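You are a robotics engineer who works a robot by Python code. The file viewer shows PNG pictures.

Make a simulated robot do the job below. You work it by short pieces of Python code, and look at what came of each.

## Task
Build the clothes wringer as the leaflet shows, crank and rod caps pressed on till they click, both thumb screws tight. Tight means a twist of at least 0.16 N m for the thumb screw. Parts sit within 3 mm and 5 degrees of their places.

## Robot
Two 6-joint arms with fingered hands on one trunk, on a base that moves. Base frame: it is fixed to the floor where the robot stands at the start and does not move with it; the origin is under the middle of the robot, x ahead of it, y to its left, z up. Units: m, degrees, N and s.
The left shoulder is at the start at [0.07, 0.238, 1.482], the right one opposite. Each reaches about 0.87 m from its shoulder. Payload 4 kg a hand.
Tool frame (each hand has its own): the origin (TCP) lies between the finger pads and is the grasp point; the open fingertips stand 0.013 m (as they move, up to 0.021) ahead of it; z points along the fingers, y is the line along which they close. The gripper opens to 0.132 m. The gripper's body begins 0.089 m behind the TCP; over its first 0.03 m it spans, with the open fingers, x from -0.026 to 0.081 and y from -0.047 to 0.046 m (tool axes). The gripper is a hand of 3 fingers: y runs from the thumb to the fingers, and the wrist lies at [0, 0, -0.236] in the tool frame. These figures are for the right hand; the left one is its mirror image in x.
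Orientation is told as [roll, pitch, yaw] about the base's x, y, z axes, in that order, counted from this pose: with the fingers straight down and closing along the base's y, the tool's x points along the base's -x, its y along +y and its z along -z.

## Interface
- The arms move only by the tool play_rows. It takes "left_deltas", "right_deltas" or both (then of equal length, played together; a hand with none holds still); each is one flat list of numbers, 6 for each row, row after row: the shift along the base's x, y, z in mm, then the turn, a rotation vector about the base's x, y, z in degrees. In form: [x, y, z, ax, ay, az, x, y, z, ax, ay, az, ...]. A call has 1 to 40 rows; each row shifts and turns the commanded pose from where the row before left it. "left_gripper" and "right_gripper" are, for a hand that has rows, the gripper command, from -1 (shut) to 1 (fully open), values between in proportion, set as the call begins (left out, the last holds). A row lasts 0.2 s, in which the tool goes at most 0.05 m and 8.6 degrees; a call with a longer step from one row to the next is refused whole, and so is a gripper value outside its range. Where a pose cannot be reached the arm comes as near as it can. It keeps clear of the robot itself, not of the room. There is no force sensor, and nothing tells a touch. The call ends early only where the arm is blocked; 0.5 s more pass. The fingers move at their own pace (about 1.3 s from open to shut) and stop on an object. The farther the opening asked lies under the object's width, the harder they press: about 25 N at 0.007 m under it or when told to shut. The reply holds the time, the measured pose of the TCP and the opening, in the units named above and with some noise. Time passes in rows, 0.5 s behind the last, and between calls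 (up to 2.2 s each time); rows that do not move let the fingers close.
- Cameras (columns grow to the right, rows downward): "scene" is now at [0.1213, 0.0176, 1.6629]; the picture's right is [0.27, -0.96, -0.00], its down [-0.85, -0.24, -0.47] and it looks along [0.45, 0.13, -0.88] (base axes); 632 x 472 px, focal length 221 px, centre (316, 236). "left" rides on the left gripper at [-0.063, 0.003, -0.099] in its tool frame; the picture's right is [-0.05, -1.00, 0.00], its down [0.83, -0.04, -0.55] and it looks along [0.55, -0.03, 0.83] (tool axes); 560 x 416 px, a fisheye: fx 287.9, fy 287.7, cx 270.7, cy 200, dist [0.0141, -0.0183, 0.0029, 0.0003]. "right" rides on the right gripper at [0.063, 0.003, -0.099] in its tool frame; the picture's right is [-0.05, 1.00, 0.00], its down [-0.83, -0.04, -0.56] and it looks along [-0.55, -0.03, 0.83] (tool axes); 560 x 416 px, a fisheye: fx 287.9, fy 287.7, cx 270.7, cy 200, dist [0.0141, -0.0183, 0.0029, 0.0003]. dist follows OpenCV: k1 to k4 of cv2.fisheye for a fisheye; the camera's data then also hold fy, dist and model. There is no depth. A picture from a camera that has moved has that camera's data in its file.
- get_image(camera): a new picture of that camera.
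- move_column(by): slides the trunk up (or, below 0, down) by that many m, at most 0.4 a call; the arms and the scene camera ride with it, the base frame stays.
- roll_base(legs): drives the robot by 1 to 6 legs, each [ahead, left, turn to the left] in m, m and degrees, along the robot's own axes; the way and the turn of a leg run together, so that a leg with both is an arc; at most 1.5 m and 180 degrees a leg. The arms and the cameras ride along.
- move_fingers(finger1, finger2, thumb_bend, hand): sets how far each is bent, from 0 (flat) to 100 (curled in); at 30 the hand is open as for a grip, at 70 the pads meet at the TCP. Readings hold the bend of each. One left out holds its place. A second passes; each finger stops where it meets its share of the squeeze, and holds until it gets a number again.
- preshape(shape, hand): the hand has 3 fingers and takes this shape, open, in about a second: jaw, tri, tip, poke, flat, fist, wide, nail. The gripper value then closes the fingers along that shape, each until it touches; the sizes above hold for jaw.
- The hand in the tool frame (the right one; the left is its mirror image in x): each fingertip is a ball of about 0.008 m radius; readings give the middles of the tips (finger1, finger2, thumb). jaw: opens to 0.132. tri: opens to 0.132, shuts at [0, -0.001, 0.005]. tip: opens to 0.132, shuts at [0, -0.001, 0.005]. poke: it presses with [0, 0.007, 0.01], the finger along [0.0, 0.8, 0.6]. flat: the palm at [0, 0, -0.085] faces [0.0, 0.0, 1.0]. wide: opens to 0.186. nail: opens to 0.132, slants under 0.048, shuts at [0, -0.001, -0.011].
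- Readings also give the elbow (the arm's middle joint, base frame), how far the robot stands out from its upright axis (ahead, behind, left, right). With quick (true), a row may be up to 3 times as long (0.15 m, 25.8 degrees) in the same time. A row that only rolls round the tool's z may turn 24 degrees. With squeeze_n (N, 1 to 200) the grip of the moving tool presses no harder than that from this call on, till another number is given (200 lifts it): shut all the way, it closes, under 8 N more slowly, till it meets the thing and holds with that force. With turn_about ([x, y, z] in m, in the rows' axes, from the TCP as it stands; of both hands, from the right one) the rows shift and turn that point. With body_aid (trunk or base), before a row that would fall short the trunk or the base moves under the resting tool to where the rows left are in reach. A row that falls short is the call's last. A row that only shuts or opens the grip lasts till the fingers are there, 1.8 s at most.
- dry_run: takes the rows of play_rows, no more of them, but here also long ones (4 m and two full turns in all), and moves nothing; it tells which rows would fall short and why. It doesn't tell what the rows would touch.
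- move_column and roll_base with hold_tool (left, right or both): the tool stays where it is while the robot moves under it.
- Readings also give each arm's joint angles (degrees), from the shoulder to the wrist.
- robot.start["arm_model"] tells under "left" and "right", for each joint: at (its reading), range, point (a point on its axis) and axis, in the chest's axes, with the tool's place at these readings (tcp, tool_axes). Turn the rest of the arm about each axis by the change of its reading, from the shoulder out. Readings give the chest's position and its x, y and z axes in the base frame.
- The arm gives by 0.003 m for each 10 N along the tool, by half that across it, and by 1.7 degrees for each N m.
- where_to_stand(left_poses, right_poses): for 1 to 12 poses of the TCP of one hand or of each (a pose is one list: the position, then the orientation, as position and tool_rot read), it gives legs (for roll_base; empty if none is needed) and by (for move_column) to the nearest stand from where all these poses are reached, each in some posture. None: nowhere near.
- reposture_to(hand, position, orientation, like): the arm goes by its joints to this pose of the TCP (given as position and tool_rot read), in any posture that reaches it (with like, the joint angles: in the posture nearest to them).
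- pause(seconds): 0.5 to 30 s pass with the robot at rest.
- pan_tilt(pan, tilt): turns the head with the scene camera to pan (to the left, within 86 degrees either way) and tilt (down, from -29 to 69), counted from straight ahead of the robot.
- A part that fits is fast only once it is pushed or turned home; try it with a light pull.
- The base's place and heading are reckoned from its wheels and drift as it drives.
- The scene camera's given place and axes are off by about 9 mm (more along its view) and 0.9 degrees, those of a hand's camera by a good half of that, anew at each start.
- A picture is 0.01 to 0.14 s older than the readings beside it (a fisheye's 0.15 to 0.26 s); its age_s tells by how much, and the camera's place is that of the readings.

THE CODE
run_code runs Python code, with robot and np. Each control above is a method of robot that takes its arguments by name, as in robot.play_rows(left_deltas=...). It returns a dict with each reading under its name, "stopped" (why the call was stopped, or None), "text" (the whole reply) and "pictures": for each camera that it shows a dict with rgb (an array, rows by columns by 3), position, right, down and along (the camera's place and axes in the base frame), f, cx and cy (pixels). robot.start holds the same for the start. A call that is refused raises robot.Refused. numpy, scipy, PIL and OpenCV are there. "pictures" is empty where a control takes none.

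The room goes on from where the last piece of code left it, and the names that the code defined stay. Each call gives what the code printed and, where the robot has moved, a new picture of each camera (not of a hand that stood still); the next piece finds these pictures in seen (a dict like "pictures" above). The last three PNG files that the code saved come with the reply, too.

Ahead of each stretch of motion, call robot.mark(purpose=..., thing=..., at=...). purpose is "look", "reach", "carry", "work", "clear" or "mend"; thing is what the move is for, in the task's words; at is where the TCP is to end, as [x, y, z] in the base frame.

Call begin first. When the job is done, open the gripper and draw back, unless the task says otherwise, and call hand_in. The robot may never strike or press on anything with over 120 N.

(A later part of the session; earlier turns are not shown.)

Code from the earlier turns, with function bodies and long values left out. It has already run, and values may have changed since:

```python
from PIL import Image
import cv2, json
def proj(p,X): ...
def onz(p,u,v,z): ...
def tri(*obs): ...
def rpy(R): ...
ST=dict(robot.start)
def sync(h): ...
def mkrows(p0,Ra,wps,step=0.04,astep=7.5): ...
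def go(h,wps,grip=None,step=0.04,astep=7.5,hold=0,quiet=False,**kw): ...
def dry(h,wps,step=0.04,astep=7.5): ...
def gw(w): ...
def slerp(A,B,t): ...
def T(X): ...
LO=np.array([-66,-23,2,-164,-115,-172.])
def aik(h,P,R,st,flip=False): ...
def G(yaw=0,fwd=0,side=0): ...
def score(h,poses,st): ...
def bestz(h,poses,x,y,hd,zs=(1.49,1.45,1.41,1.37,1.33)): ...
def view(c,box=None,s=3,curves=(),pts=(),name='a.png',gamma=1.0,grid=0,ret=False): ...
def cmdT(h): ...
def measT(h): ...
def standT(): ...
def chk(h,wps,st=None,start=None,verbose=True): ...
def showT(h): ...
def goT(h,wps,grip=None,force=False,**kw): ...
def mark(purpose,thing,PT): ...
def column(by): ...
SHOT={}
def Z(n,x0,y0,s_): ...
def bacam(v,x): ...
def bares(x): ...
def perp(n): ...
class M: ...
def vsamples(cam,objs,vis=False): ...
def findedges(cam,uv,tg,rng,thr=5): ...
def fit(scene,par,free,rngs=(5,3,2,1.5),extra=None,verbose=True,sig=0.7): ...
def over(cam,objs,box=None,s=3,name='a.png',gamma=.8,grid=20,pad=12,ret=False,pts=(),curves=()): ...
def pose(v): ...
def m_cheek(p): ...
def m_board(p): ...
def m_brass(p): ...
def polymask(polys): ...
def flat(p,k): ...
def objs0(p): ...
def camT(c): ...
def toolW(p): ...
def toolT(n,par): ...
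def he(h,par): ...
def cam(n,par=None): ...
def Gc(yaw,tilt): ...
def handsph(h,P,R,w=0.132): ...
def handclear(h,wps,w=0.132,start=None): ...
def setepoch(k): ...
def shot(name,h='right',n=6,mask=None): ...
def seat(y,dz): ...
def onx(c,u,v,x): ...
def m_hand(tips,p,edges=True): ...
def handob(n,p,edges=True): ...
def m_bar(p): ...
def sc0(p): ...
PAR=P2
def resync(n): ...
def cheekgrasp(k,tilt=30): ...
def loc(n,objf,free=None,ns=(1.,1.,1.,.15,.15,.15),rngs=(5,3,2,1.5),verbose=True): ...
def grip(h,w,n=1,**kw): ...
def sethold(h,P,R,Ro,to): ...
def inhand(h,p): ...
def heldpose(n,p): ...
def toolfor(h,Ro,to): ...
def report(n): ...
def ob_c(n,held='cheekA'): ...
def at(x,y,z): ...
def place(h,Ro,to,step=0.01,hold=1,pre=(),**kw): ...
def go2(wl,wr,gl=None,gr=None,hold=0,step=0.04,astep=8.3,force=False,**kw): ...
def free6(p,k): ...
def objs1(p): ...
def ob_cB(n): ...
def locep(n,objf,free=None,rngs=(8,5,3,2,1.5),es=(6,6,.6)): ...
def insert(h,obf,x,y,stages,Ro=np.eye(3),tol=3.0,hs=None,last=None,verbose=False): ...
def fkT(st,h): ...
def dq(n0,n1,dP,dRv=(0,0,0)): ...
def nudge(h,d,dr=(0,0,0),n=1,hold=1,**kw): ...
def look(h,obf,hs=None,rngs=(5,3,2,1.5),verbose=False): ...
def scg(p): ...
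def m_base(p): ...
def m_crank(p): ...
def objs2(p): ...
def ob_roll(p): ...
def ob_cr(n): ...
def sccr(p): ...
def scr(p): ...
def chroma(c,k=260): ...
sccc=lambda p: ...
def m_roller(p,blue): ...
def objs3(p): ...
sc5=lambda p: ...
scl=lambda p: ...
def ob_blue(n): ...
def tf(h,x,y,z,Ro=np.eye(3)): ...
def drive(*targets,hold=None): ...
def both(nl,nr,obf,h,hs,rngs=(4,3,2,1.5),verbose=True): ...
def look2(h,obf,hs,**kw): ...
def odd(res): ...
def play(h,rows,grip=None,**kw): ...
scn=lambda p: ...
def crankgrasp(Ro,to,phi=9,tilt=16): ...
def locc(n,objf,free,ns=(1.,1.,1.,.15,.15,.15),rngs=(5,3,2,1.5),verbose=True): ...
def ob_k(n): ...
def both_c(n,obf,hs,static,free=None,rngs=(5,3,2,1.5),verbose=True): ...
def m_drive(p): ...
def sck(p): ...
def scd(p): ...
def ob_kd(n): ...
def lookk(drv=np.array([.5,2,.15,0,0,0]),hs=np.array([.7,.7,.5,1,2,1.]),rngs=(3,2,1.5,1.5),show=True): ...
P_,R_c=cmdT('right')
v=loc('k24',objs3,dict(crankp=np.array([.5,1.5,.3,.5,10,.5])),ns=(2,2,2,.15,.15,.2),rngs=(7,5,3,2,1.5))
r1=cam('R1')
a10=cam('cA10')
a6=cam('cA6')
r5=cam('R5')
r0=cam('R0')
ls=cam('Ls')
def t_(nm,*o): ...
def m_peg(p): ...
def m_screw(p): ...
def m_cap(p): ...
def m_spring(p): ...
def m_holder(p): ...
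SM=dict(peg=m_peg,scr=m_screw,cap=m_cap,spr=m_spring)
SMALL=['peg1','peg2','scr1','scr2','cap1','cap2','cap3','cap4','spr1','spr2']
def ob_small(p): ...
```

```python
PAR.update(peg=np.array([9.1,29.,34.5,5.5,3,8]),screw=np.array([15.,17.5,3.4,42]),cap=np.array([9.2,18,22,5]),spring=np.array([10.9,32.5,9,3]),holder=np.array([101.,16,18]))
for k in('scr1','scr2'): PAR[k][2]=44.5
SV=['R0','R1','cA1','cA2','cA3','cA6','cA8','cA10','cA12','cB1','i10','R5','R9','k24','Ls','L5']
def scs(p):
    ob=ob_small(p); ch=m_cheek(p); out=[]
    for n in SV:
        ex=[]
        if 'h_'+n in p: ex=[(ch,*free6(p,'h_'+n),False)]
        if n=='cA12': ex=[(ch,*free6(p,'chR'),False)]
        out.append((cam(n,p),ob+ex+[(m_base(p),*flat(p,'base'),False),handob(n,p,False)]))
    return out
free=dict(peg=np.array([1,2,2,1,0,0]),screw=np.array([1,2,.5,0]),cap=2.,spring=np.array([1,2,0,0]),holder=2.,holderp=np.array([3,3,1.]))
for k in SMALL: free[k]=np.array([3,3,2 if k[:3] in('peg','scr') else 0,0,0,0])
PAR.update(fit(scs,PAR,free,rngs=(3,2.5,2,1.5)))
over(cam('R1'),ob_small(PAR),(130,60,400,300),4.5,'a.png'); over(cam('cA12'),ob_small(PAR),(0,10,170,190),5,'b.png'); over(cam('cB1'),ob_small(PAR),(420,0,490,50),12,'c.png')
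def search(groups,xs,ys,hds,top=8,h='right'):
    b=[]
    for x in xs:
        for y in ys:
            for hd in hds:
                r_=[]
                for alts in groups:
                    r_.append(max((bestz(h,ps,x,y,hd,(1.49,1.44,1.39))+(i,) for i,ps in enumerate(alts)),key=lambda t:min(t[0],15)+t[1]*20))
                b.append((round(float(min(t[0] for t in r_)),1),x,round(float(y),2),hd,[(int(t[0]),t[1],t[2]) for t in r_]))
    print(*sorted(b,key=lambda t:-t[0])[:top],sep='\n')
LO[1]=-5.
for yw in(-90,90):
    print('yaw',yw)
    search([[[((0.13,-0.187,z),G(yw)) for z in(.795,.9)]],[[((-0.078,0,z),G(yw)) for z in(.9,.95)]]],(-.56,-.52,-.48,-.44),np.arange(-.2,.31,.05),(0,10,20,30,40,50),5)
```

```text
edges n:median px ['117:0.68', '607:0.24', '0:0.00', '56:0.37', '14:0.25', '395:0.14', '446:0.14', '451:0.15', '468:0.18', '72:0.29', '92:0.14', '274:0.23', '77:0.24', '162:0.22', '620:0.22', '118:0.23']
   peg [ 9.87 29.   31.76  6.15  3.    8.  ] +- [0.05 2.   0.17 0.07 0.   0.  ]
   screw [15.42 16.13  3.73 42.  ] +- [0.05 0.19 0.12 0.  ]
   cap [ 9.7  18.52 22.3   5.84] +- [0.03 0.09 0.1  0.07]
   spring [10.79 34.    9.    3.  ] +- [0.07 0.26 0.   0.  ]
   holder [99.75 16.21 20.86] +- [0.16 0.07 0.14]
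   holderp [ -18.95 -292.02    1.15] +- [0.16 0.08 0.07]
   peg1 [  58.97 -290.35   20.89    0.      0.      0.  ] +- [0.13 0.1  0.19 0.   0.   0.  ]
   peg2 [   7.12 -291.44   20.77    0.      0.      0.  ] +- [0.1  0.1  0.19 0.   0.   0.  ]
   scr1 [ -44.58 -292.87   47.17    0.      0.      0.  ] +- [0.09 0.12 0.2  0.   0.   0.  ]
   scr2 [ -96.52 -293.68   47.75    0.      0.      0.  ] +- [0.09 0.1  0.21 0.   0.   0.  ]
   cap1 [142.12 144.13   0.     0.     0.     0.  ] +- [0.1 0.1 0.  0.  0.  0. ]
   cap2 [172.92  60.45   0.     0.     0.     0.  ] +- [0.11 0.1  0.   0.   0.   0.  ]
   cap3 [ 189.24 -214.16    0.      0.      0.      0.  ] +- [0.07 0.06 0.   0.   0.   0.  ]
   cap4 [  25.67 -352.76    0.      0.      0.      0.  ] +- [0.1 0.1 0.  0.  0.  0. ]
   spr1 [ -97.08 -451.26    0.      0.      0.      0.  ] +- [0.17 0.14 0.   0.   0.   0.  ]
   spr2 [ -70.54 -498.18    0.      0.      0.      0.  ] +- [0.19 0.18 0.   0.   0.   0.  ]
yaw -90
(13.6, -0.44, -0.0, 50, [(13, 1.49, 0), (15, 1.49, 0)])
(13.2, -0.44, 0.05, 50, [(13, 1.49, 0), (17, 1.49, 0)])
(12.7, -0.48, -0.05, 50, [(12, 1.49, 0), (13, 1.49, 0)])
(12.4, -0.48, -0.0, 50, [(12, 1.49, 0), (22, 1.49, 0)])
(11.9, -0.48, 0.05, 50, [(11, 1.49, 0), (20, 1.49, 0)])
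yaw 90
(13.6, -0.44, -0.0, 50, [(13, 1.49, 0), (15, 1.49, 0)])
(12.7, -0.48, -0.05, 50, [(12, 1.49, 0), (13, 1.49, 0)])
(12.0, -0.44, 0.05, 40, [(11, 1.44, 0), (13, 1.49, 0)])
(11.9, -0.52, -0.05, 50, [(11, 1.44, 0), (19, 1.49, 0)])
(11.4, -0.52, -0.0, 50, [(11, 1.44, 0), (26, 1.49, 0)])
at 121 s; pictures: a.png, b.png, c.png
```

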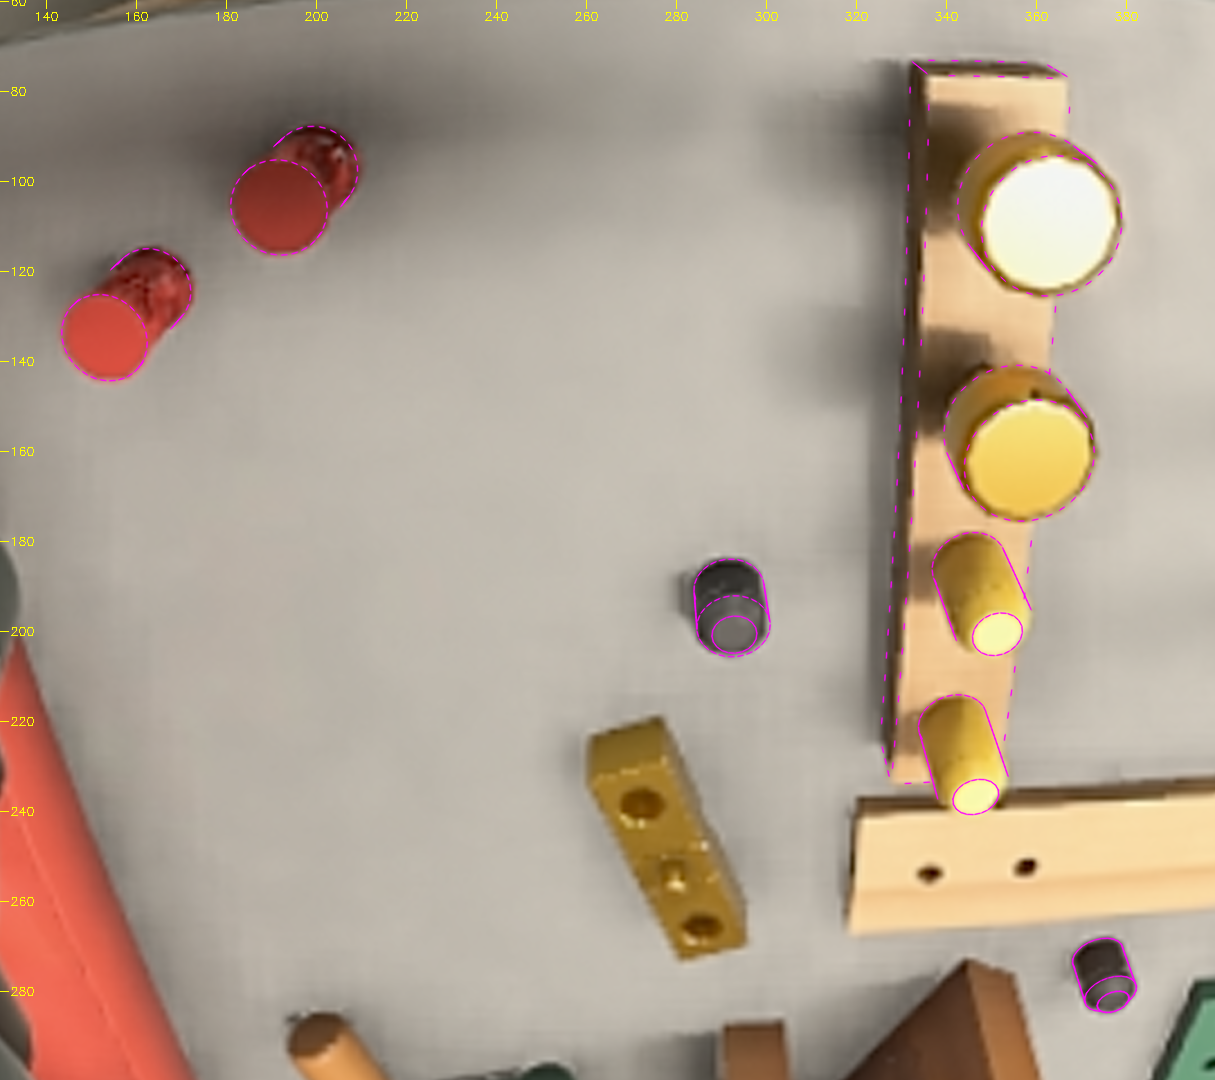

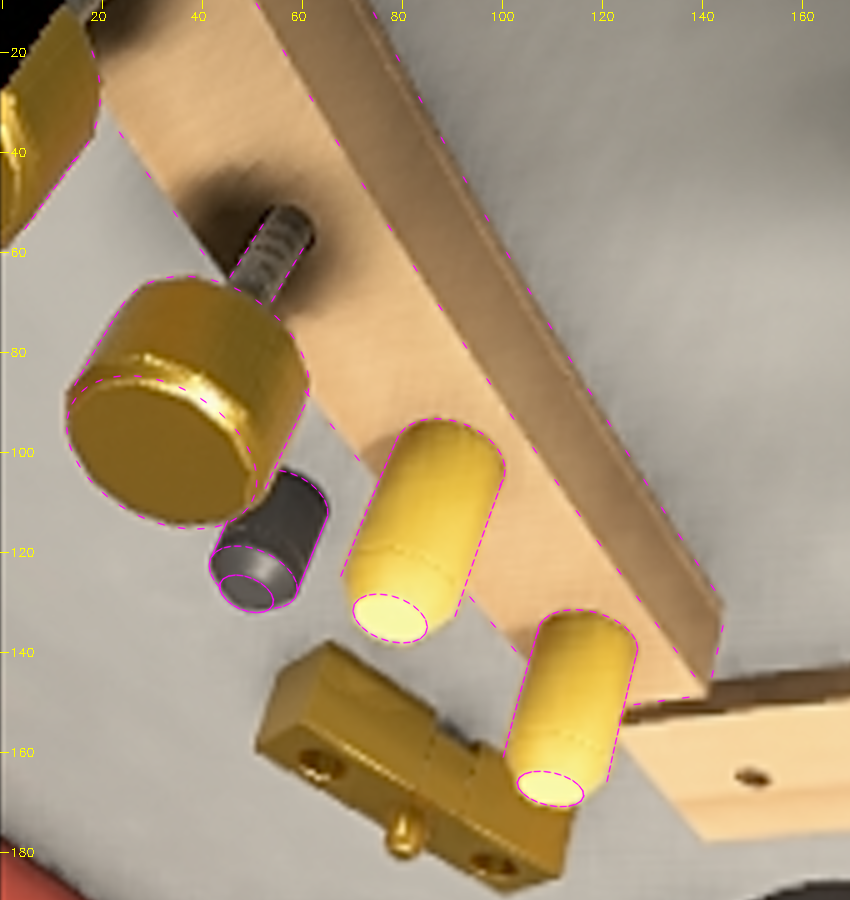

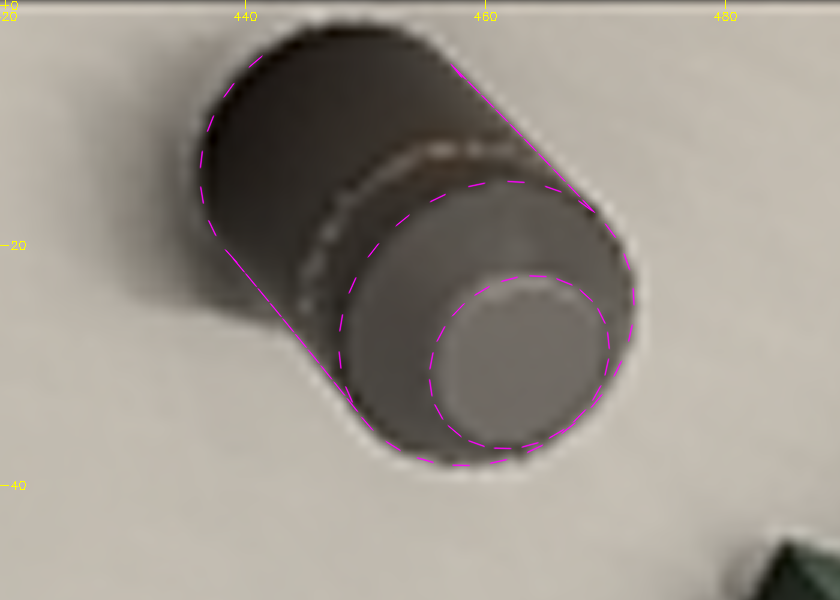

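```python
PAR['peg'][1]=27.8
gs=[[[((0.13,-0.187,z),G(90)) for z in(.795,.9)]],[[((-0.078,0,z),G(90)) for z in(.9,.95)]],
    [[((x,-0.291,z),G(20)) for z in(.825,.9) for x in(.059,.007)]],
    [[((-0.078,.067,z),G(yw)) for z in(.92,.96)] for yw in(30,60)],[[((-0.078,-.067,z),G(yw)) for z in(.92,.96)] for yw in(30,60)]]
search(gs,(-.56,-.53,-.5,-.47,-.44),np.arange(-.1,.16,.025),(40,45,50,55,60),8)
```

```text
(11.5, -0.56, -0.1, 55, [(11, 1.44, 0), (21, 1.49, 0), (11, 1.49, 0), (15, 1.49, 0), (29, 1.49, 0)])
(10.6, -0.56, -0.05, 50, [(10, 1.39, 0), (21, 1.49, 0), (13, 1.49, 0), (14, 1.49, 0), (30, 1.49, 0)])
(10.5, -0.53, -0.05, 50, [(11, 1.44, 0), (20, 1.49, 0), (10, 1.49, 0), (11, 1.49, 0), (26, 1.49, 0)])
(10.3, -0.53, -0.0, 45, [(10, 1.39, 0), (21, 1.49, 0), (12, 1.49, 0), (11, 1.49, 0), (26, 1.49, 0)])
(9.5, -0.5, 0.05, 40, [(9, 1.39, 0), (21, 1.49, 0), (11, 1.49, 0), (9, 1.49, 0), (23, 1.49, 0)])
(9.2, -0.56, -0.03, 50, [(9, 1.39, 0), (24, 1.49, 0), (11, 1.49, 0), (16, 1.49, 0), (29, 1.49, 0)])
(8.8, -0.56, -0.1, 50, [(10, 1.44, 0), (16, 1.49, 0), (18, 1.49, 0), (8, 1.49, 0), (22, 1.49, 0)])
(8.6, -0.56, -0.08, 50, [(8, 1.44, 0), (19, 1.49, 0), (15, 1.49, 0), (11, 1.49, 0), (26, 1.49, 0)])
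at 121 s; pictures: none, as the robot has not moved
```

```python
def objs4(p): return objs3(p)+ob_small(p)
resync('k24')
def boardgrasp(Ro,to): R=Ro@G(90); return to+Ro@np.array([0,0,0.0087])-0.005*R[:,2],R
Pb,Rb=boardgrasp(*flat(PAR,'boardp'))
stn=(-0.535,-0.06,52,1.442)
for g in gs: print([round(float(score('right',ps,stn)),1) for ps in g])
wps=[((0.08,-0.225,0.945),slerp(cmdT('right')[1],Rb,.5)),(Pb+[0,0,0.075],Rb)]
handclear('right',wps,0.07)
mark('reach','board',Pb)
goT('right',wps,grip=gw(0.07),hold=1)
drive(stn[:3],hold='right')
```

```text
resync [0.6 1.6 0.9] [-0.12 -0.06 -0.02]
[11.8]
[14.7]
[-5.9]
[7.0, 7.0]
[19.1, 19.1]
hand-rod clearance (np.float64(0.0304), 9, array([ 0.116, -0.198,  0.891]))
rows 5 min margin 23.6 at row 4 [   5.   19.   83.   19.  -89. -142.] end q [   5.   19.   83.   19.  -89. -142.] rod clearance 0.079 max joint step 10
right T pos [ 0.1312 -0.1895  0.869 ] err mm [ 1.2 -2.5 -0.9] deg [ 0.1  0.1 -0. ] w 0.0692 bend [49.0, 49.0, 49.0] q [4.2, 19.6, 0.0, 83.9, 19.9, -88.4, -141.6] t 122.9
[]
legs [[ 0.034  0.167 11.103]] stand [-0.5351 -0.0581 51.9968  1.443 ]
left T pos [-0.5496  0.4217  1.0512] err mm [-1.5 -0.9  1.2] deg [ 0.2 -0.4  0. ] w 0.0732 bend [48.0, 48.0, 48.0] q [-25.1, 69.2, 0.0, 129.8, 62.2, -62.8, 56.4] t 126.9
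right T pos [ 0.133  -0.1907  0.8686] err mm [ 3.1 -3.7 -1.3] deg [-0.   0.4 -0.5] w 0.0692 bend [49.0, 49.0, 49.0] q [-14.8, 54.4, 0.0, 70.5, 60.8, -64.9, -145.7] t 126.9
at 127 s; pictures: scene, right, left
```

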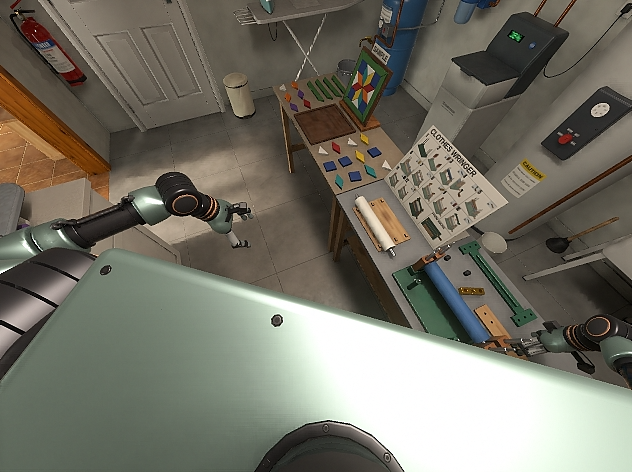

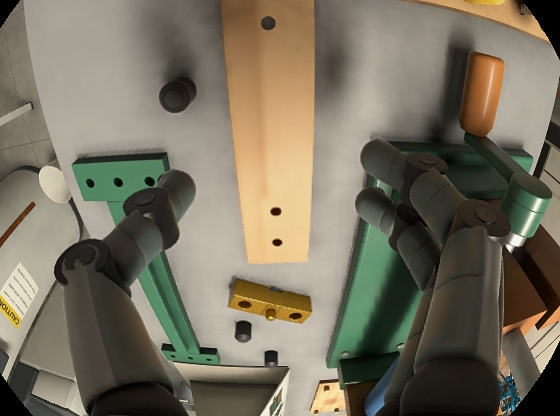

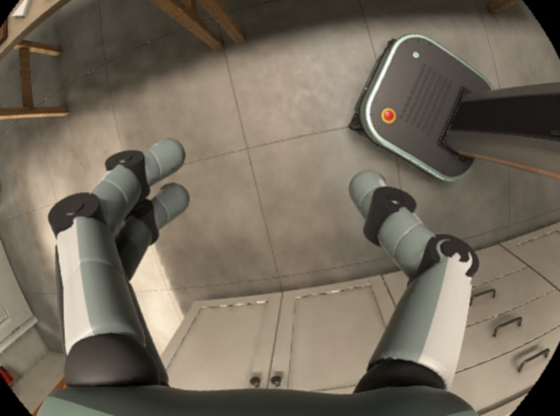

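```python
shot('b1'); v=locep('b1',objs4,dict(boardp=np.array([1.5,1.5,.5])),rngs=(10,7,5,3,2,1.5)); over(*v,(0,0,560,390),2.4)
```

```text
edges n:median px ['892:0.24']
   n_b1 [-0.1   0.01 -0.27  0.06 -0.19  0.03] +- [0.79 0.79 0.08 0.03 0.04 0.12]
   ep6 [-5.52  0.31  0.61] +- [0.88 0.84 0.12]
   boardp [ 129.84 -187.19    0.37] +- [0.12 0.2  0.08]
at 127 s; pictures: a.png
```

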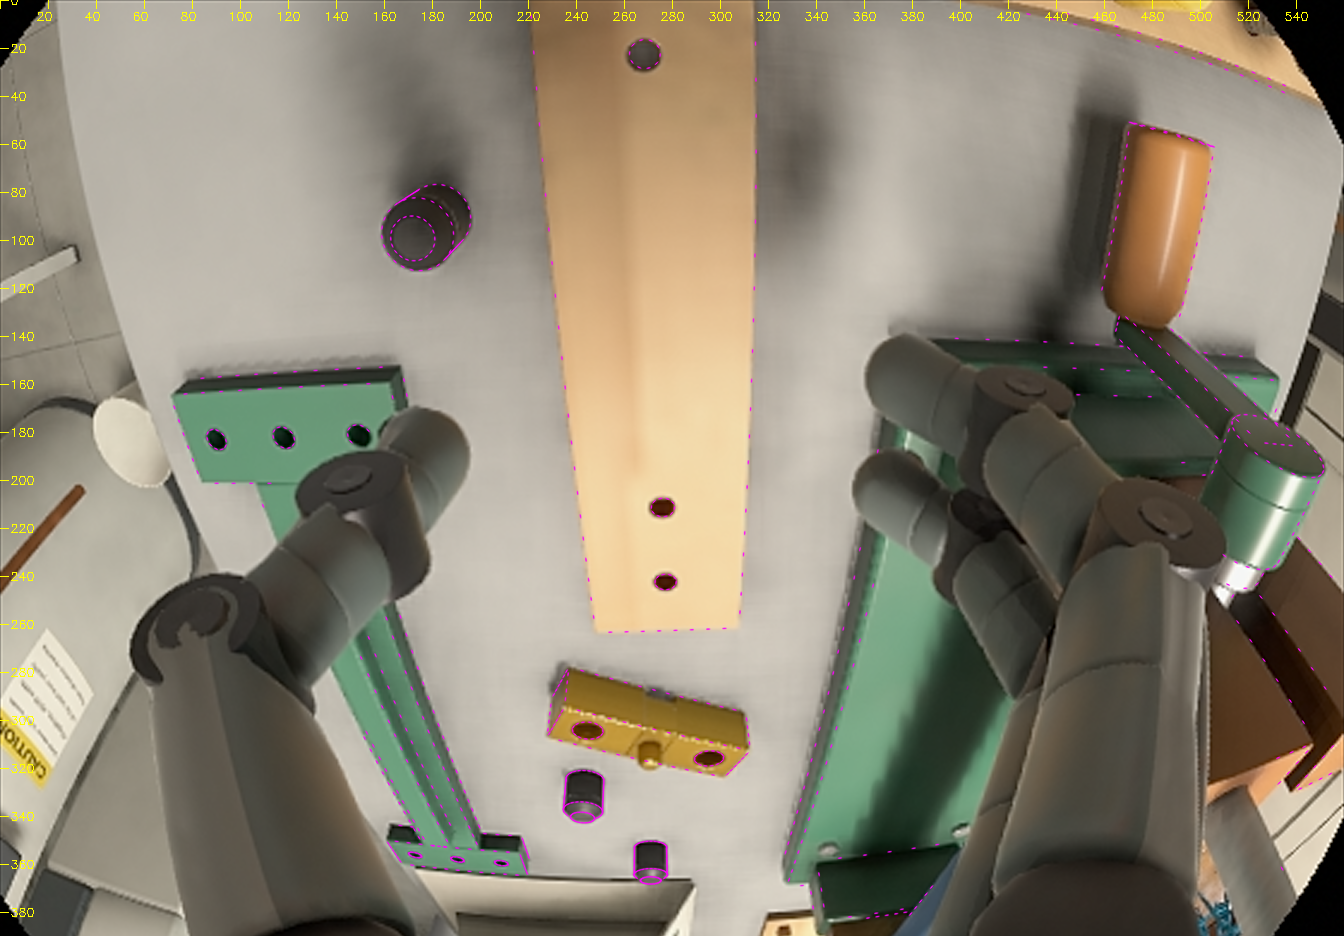

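```python
resync('b1'); Pb,Rb=boardgrasp(*flat(PAR,'boardp'))
goT('right',[(Pb+[0,0,0.02],Rb,0.02),(Pb,Rb,0.007)],grip=gw(0.066),hold=2)
shot('b2'); v=loc('b2',objs4,ns=(1.5,1.5,1.5,.15,.15,.2),verbose=False)
P,R=toolT('b2',PAR); Ro,to=flat(PAR,'boardp'); print([np.round(Ro.T@(P+R@t-to)*1000,1) for t in SHOT['b2']['tips']],rpy(Ro.T@R))
```

```text
resync [ 3.2 -2.4 -1.2] [ 0.04  0.19 -0.4 ]
rows 6 min margin 13.3 at row 5 [  -1.   42.   48.   51.  -60. -159.] end q [  -1.   42.   48.   51.  -60. -159.] rod clearance 0.039 max joint step 5
right T pos [ 0.129  -0.1869  0.7965] err mm [-0.8  0.3  1.6] deg [-0.1  0.2 -0.2] w 0.0657 bend [51.0, 50.0, 50.0] q [-1.9, 42.4, 0.0, 50.5, 50.9, -60.5, -157.3] t 129.2
[array([-39.9, -12.1,   9.2]), array([-41.9,  12.5,   7.6]), array([41.9, -0.5,  9.8])] [ 0.1799  0.1906 89.2943]
at 129 s; pictures: scene, right
```

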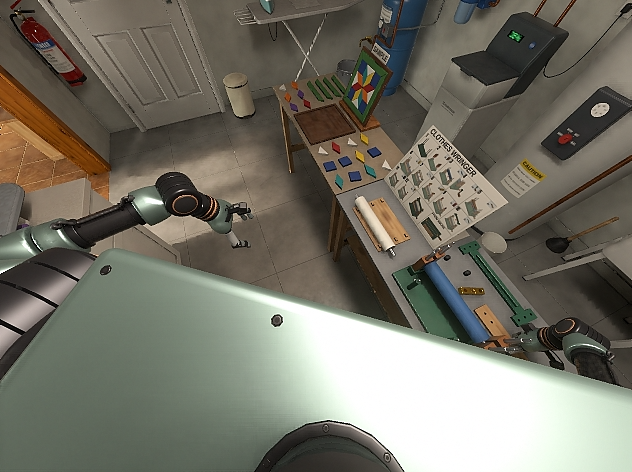

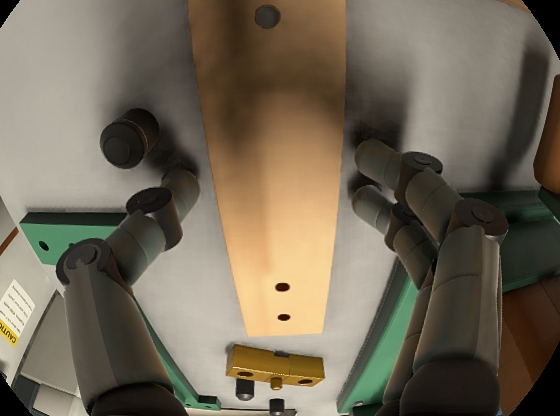

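```python
import inspect
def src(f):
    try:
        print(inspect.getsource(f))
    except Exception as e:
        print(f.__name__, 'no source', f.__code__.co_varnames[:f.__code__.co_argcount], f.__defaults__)
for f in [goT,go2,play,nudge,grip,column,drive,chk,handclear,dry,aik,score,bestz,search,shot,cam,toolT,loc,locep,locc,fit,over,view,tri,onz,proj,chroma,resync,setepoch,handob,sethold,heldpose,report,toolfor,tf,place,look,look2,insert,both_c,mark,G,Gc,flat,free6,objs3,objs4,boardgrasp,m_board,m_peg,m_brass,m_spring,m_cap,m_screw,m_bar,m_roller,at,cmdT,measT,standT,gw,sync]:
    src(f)
```

```text
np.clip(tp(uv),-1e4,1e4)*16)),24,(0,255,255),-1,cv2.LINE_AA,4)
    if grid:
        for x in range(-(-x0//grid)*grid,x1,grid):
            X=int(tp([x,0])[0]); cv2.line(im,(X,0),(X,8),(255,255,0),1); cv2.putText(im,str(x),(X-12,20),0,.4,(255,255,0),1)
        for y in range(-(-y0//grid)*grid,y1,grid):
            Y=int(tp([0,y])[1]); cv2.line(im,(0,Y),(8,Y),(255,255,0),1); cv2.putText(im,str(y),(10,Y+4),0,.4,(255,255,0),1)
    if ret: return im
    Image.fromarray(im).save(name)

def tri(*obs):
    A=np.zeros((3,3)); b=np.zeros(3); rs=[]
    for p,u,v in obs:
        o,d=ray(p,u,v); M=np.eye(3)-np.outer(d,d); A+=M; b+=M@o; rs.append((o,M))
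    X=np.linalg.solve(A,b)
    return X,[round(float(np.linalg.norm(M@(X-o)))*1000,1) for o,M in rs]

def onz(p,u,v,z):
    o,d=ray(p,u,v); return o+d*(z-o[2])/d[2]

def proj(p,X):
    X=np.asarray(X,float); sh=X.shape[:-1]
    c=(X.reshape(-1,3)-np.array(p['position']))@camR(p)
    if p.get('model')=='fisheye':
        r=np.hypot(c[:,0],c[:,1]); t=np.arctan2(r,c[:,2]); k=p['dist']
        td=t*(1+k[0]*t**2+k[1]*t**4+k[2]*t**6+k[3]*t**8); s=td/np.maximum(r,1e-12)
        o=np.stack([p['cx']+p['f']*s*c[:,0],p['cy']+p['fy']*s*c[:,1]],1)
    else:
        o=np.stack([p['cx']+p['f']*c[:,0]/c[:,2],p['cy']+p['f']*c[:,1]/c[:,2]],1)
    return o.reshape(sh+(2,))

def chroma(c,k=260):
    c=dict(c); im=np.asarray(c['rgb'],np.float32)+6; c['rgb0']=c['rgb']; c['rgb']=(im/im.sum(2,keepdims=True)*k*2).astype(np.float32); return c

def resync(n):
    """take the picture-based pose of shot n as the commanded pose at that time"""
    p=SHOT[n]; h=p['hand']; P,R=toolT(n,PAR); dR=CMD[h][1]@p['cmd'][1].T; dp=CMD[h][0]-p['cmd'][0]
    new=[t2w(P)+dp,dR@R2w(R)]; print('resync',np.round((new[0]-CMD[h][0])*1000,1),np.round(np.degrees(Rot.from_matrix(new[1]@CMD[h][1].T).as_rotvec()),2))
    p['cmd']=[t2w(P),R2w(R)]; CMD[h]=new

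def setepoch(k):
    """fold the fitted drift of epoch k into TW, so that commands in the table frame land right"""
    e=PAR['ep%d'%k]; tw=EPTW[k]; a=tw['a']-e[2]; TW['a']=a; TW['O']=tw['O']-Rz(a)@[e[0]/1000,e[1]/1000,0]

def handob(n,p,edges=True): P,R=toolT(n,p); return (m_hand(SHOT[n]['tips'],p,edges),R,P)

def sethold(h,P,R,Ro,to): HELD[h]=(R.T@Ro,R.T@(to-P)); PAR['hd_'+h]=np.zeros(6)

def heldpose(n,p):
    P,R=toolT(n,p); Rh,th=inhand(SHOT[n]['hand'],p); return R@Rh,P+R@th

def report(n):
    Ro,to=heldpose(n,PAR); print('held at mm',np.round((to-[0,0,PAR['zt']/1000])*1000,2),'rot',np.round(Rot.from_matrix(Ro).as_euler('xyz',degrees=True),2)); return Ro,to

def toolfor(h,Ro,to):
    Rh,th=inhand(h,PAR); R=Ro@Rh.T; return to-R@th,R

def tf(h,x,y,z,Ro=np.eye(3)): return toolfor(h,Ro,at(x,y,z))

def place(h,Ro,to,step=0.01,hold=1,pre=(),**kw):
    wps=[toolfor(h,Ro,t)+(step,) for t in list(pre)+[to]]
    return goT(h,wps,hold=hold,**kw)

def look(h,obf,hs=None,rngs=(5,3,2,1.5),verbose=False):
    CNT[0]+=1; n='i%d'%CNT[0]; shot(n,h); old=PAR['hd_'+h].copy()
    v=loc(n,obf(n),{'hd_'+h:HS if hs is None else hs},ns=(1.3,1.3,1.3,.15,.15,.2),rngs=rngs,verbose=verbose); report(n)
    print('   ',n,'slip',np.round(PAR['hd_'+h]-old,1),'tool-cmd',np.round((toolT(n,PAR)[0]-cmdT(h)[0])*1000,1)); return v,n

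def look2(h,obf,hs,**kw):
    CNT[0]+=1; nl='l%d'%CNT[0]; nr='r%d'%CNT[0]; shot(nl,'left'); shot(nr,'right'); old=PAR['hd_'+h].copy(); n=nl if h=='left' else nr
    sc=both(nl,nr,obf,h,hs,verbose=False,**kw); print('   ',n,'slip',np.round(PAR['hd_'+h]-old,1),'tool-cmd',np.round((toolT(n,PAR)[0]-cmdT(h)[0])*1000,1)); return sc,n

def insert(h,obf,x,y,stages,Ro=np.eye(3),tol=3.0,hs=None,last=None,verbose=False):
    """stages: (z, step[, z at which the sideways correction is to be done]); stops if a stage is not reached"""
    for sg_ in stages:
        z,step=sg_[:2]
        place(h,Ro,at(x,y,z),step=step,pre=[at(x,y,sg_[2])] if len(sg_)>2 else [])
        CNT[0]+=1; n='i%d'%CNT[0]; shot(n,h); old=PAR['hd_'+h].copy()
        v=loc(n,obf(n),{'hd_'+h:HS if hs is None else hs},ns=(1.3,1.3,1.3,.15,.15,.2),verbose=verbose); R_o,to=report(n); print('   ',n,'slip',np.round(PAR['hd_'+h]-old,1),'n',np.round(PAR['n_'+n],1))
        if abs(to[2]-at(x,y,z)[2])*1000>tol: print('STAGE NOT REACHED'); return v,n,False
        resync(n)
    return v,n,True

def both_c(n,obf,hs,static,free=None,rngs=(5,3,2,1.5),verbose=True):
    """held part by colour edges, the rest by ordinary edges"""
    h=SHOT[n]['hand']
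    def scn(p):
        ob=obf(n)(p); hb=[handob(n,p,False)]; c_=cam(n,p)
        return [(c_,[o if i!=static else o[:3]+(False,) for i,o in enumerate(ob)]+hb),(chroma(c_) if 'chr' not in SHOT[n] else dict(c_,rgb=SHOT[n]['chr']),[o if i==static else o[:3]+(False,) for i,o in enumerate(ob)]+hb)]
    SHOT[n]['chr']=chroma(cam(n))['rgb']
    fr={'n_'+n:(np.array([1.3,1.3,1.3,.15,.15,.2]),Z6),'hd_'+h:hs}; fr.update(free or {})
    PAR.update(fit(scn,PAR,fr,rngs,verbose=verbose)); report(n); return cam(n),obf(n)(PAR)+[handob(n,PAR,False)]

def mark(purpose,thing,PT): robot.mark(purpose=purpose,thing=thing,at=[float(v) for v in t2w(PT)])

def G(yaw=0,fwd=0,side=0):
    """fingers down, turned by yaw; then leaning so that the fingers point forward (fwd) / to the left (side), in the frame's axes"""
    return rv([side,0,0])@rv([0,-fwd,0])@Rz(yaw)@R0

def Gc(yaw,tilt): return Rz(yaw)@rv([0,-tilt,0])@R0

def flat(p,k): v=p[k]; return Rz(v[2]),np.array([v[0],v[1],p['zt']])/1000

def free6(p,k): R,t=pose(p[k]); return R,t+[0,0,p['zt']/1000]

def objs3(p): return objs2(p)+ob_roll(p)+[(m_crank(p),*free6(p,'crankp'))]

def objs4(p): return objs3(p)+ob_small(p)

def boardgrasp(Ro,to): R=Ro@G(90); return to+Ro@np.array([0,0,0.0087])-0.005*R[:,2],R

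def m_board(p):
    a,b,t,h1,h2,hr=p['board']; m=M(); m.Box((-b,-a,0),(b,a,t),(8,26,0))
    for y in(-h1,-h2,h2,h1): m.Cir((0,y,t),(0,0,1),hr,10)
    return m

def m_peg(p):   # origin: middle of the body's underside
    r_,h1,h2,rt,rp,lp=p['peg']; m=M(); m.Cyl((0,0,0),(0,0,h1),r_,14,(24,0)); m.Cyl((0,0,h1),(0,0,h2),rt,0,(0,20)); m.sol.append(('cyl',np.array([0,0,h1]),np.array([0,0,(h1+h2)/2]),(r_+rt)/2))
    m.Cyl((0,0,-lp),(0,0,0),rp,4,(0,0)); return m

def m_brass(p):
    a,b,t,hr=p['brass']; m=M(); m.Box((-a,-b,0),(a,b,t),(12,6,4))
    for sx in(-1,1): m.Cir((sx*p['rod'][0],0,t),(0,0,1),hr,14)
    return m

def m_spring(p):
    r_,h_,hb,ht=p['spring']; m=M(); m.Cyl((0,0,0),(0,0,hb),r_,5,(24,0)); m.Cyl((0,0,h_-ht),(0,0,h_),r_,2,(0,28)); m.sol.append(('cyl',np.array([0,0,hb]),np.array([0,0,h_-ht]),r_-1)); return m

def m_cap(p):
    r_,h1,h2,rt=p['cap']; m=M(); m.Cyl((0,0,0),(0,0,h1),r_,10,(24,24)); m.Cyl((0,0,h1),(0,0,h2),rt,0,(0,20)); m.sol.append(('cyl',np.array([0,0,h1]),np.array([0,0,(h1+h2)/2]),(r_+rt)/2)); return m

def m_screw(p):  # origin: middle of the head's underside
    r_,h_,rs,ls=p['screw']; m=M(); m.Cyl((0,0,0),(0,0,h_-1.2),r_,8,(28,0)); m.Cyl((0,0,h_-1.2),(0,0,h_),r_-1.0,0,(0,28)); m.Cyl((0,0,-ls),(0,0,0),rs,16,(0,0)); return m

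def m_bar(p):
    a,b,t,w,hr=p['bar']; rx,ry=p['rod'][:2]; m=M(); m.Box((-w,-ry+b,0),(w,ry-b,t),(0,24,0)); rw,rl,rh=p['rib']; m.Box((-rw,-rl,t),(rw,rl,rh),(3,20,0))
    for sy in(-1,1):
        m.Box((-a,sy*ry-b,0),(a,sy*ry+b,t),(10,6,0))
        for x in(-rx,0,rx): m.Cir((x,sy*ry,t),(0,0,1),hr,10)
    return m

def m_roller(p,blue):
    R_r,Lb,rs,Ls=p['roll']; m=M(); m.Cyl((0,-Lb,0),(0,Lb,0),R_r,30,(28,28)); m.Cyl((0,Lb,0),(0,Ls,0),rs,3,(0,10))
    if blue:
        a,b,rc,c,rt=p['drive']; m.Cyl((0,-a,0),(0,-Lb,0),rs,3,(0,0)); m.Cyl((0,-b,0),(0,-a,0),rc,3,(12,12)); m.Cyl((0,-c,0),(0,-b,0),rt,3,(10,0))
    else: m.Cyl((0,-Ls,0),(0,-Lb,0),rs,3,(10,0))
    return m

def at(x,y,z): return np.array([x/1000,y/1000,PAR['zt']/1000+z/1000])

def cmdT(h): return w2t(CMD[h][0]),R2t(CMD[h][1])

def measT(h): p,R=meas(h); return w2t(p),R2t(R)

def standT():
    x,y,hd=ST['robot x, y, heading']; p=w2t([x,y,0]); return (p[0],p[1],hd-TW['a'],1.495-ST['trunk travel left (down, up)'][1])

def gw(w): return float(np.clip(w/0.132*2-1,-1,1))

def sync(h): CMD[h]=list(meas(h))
at 129 s; pictures: none, as the robot has not moved
```

```python
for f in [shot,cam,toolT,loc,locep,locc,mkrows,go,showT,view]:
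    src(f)
print(ST.keys())
print(standT(), cmdT('right'), cmdT('left'))
```

```text
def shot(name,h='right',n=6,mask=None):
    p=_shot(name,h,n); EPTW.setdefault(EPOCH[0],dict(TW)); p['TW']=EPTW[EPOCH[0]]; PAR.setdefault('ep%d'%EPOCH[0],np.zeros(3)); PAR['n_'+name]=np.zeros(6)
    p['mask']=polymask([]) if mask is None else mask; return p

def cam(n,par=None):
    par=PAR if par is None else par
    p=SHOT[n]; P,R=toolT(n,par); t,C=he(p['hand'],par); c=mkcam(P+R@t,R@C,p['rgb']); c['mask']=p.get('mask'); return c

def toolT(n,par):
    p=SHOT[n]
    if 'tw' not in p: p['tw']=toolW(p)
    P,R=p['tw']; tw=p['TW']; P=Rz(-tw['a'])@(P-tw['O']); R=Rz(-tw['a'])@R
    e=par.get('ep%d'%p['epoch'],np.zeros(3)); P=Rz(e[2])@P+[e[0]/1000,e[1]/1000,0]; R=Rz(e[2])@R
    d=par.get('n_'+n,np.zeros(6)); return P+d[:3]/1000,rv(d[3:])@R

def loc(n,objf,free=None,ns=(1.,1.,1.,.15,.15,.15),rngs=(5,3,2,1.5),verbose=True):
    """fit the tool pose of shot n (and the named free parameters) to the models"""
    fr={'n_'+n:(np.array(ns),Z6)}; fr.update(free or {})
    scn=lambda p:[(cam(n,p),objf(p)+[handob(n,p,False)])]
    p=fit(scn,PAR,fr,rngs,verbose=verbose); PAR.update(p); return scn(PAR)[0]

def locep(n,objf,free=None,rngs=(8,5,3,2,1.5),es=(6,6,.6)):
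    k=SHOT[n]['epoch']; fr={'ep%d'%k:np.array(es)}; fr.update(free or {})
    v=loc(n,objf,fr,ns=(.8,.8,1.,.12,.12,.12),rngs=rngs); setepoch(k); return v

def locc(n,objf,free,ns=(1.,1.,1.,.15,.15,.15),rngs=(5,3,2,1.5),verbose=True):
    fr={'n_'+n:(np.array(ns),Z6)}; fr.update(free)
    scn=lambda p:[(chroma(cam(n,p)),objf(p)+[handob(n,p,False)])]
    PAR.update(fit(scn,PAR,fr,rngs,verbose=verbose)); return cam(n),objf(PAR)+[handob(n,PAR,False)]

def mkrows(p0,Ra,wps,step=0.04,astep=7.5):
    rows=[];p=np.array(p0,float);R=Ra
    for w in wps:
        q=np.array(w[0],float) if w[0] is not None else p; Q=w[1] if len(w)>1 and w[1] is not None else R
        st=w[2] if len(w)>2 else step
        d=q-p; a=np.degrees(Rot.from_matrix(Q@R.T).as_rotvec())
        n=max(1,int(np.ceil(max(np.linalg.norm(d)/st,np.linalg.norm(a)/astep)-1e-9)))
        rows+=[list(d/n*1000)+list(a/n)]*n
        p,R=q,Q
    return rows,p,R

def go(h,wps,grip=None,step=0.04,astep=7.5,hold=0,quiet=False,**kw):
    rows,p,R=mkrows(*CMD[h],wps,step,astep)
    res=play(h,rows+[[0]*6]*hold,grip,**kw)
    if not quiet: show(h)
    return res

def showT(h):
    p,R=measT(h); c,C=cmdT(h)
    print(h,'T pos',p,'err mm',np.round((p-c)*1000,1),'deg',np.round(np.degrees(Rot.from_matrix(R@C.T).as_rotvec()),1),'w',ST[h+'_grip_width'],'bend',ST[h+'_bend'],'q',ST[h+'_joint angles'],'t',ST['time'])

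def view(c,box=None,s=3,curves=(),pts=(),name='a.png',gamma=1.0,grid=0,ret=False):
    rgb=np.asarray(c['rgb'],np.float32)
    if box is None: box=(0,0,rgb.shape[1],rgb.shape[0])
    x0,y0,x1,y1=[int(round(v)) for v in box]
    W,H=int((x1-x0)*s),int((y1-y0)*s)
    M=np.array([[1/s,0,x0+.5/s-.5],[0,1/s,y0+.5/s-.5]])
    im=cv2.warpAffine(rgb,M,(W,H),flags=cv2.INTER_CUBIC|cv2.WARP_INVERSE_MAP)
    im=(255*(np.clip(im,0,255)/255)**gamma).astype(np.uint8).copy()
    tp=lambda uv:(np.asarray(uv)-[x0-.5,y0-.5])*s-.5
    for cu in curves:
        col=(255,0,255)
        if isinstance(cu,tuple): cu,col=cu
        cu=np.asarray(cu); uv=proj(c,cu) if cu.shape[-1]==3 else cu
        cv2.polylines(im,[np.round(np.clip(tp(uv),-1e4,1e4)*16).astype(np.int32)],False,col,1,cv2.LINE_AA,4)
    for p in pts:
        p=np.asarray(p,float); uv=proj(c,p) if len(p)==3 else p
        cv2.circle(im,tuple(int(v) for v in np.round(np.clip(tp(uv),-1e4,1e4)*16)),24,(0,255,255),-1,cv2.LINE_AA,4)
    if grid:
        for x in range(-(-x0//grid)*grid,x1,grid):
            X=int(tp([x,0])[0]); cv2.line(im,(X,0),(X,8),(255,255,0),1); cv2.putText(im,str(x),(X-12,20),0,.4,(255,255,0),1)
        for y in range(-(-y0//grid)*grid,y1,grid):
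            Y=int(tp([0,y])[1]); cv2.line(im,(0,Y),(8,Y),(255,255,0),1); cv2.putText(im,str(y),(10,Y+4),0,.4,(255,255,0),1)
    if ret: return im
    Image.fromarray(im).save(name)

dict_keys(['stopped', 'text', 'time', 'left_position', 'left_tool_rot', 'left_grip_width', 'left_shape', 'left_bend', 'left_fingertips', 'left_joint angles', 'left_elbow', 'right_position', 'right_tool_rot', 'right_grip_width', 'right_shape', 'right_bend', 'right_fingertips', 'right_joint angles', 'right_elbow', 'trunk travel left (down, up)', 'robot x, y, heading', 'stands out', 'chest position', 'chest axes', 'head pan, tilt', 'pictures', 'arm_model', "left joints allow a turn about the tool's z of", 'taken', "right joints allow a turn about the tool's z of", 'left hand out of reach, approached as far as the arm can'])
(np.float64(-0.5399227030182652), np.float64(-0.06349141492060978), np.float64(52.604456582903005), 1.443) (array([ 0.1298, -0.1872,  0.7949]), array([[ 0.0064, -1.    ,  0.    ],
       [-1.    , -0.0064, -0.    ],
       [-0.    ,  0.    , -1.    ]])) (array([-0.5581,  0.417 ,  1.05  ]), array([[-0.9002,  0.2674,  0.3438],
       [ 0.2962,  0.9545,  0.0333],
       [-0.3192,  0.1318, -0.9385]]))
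at 129 s; pictures: none, as the robot has not moved
```

```python
a=robot.get_image(camera='scene')['pictures']['scene']['rgb']; b=robot.get_image(camera='right')['pictures']['right']['rgb']
Image.fromarray(cv2.resize(np.asarray(a),None,fx=2,fy=2,interpolation=cv2.INTER_CUBIC)).save('s.png')
Image.fromarray(cv2.resize(np.asarray(b),None,fx=2,fy=2,interpolation=cv2.INTER_CUBIC)).save('r.png')
```

```text
at 129 s; pictures: s.png, r.png
```

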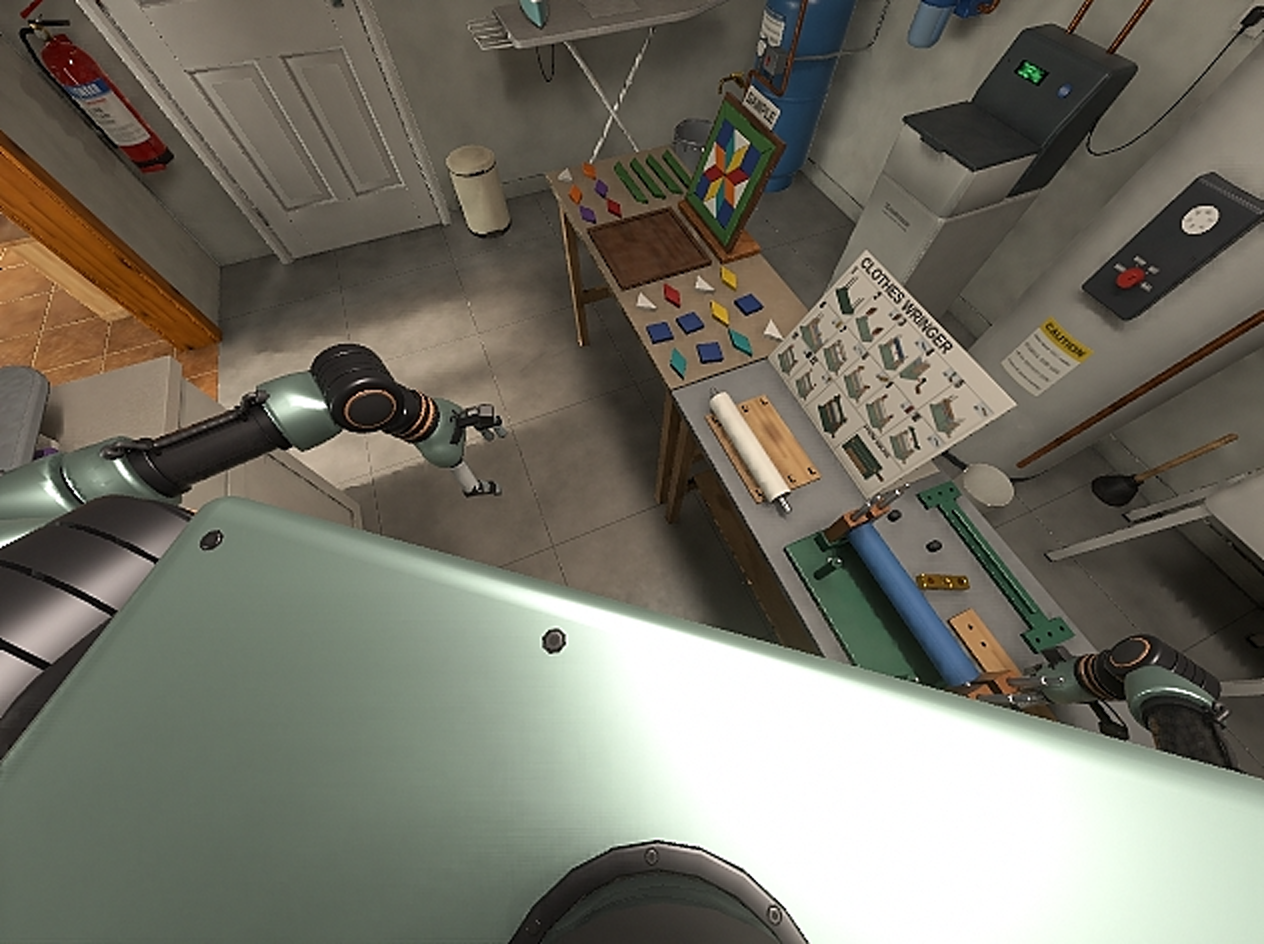

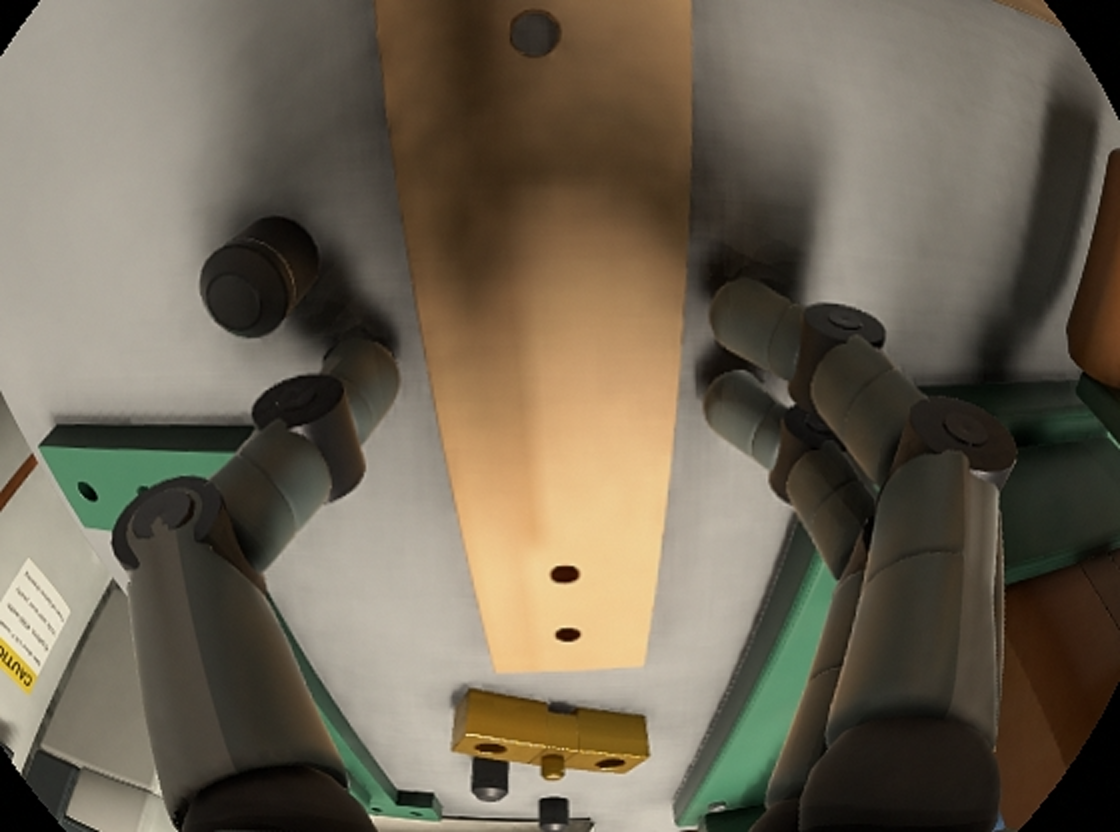

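```python
resync('b2')
mark('reach','wooden board',cmdT('right')[0])
res=play('right',[[0,0,-0.7,0,0,0]],-1,squeeze_n=18); res=play('right',[[0]*6]*2); showT('right'); print(ST['right_fingertips'])
sethold('right',*cmdT('right'),*flat(PAR,'boardp'))
def ob_board(n):
    def f(p):
        o=objs4(p); o[3]=(o[3][0],*heldpose(n,p)); return o
    return f
v,n=look('right',ob_board,hs=[2,2,2,2,2,2]); over(*v,box=(0,0,560,416),s=2)
```

```text
resync [ 0.2 -0.   0.2] [-0.23  0.12 -0.71]
right T pos [ 0.1286 -0.1878  0.7952] err mm [-1.4 -0.6  0.7] deg [-0.  -0.1  0.4] w 0.0483 bend [55.0, 55.0, 55.0] q [-2.1, 42.6, 0.0, 50.6, 51.1, -60.3, -157.2] t 131.1
[[0.0112, 0.0322, 0.0047], [-0.0116, 0.0323, 0.0051], [0.0, -0.0328, 0.0045]]
held at mm [ 129.66 -187.87    0.79] rot [0.11 0.48 0.25]
    i23 slip [ 0.3 -0.  -0.6  0.1  0.5 -0.1] tool-cmd [-0.5 -0.6  1.4]
at 131 s; pictures: scene, right, a.png
```

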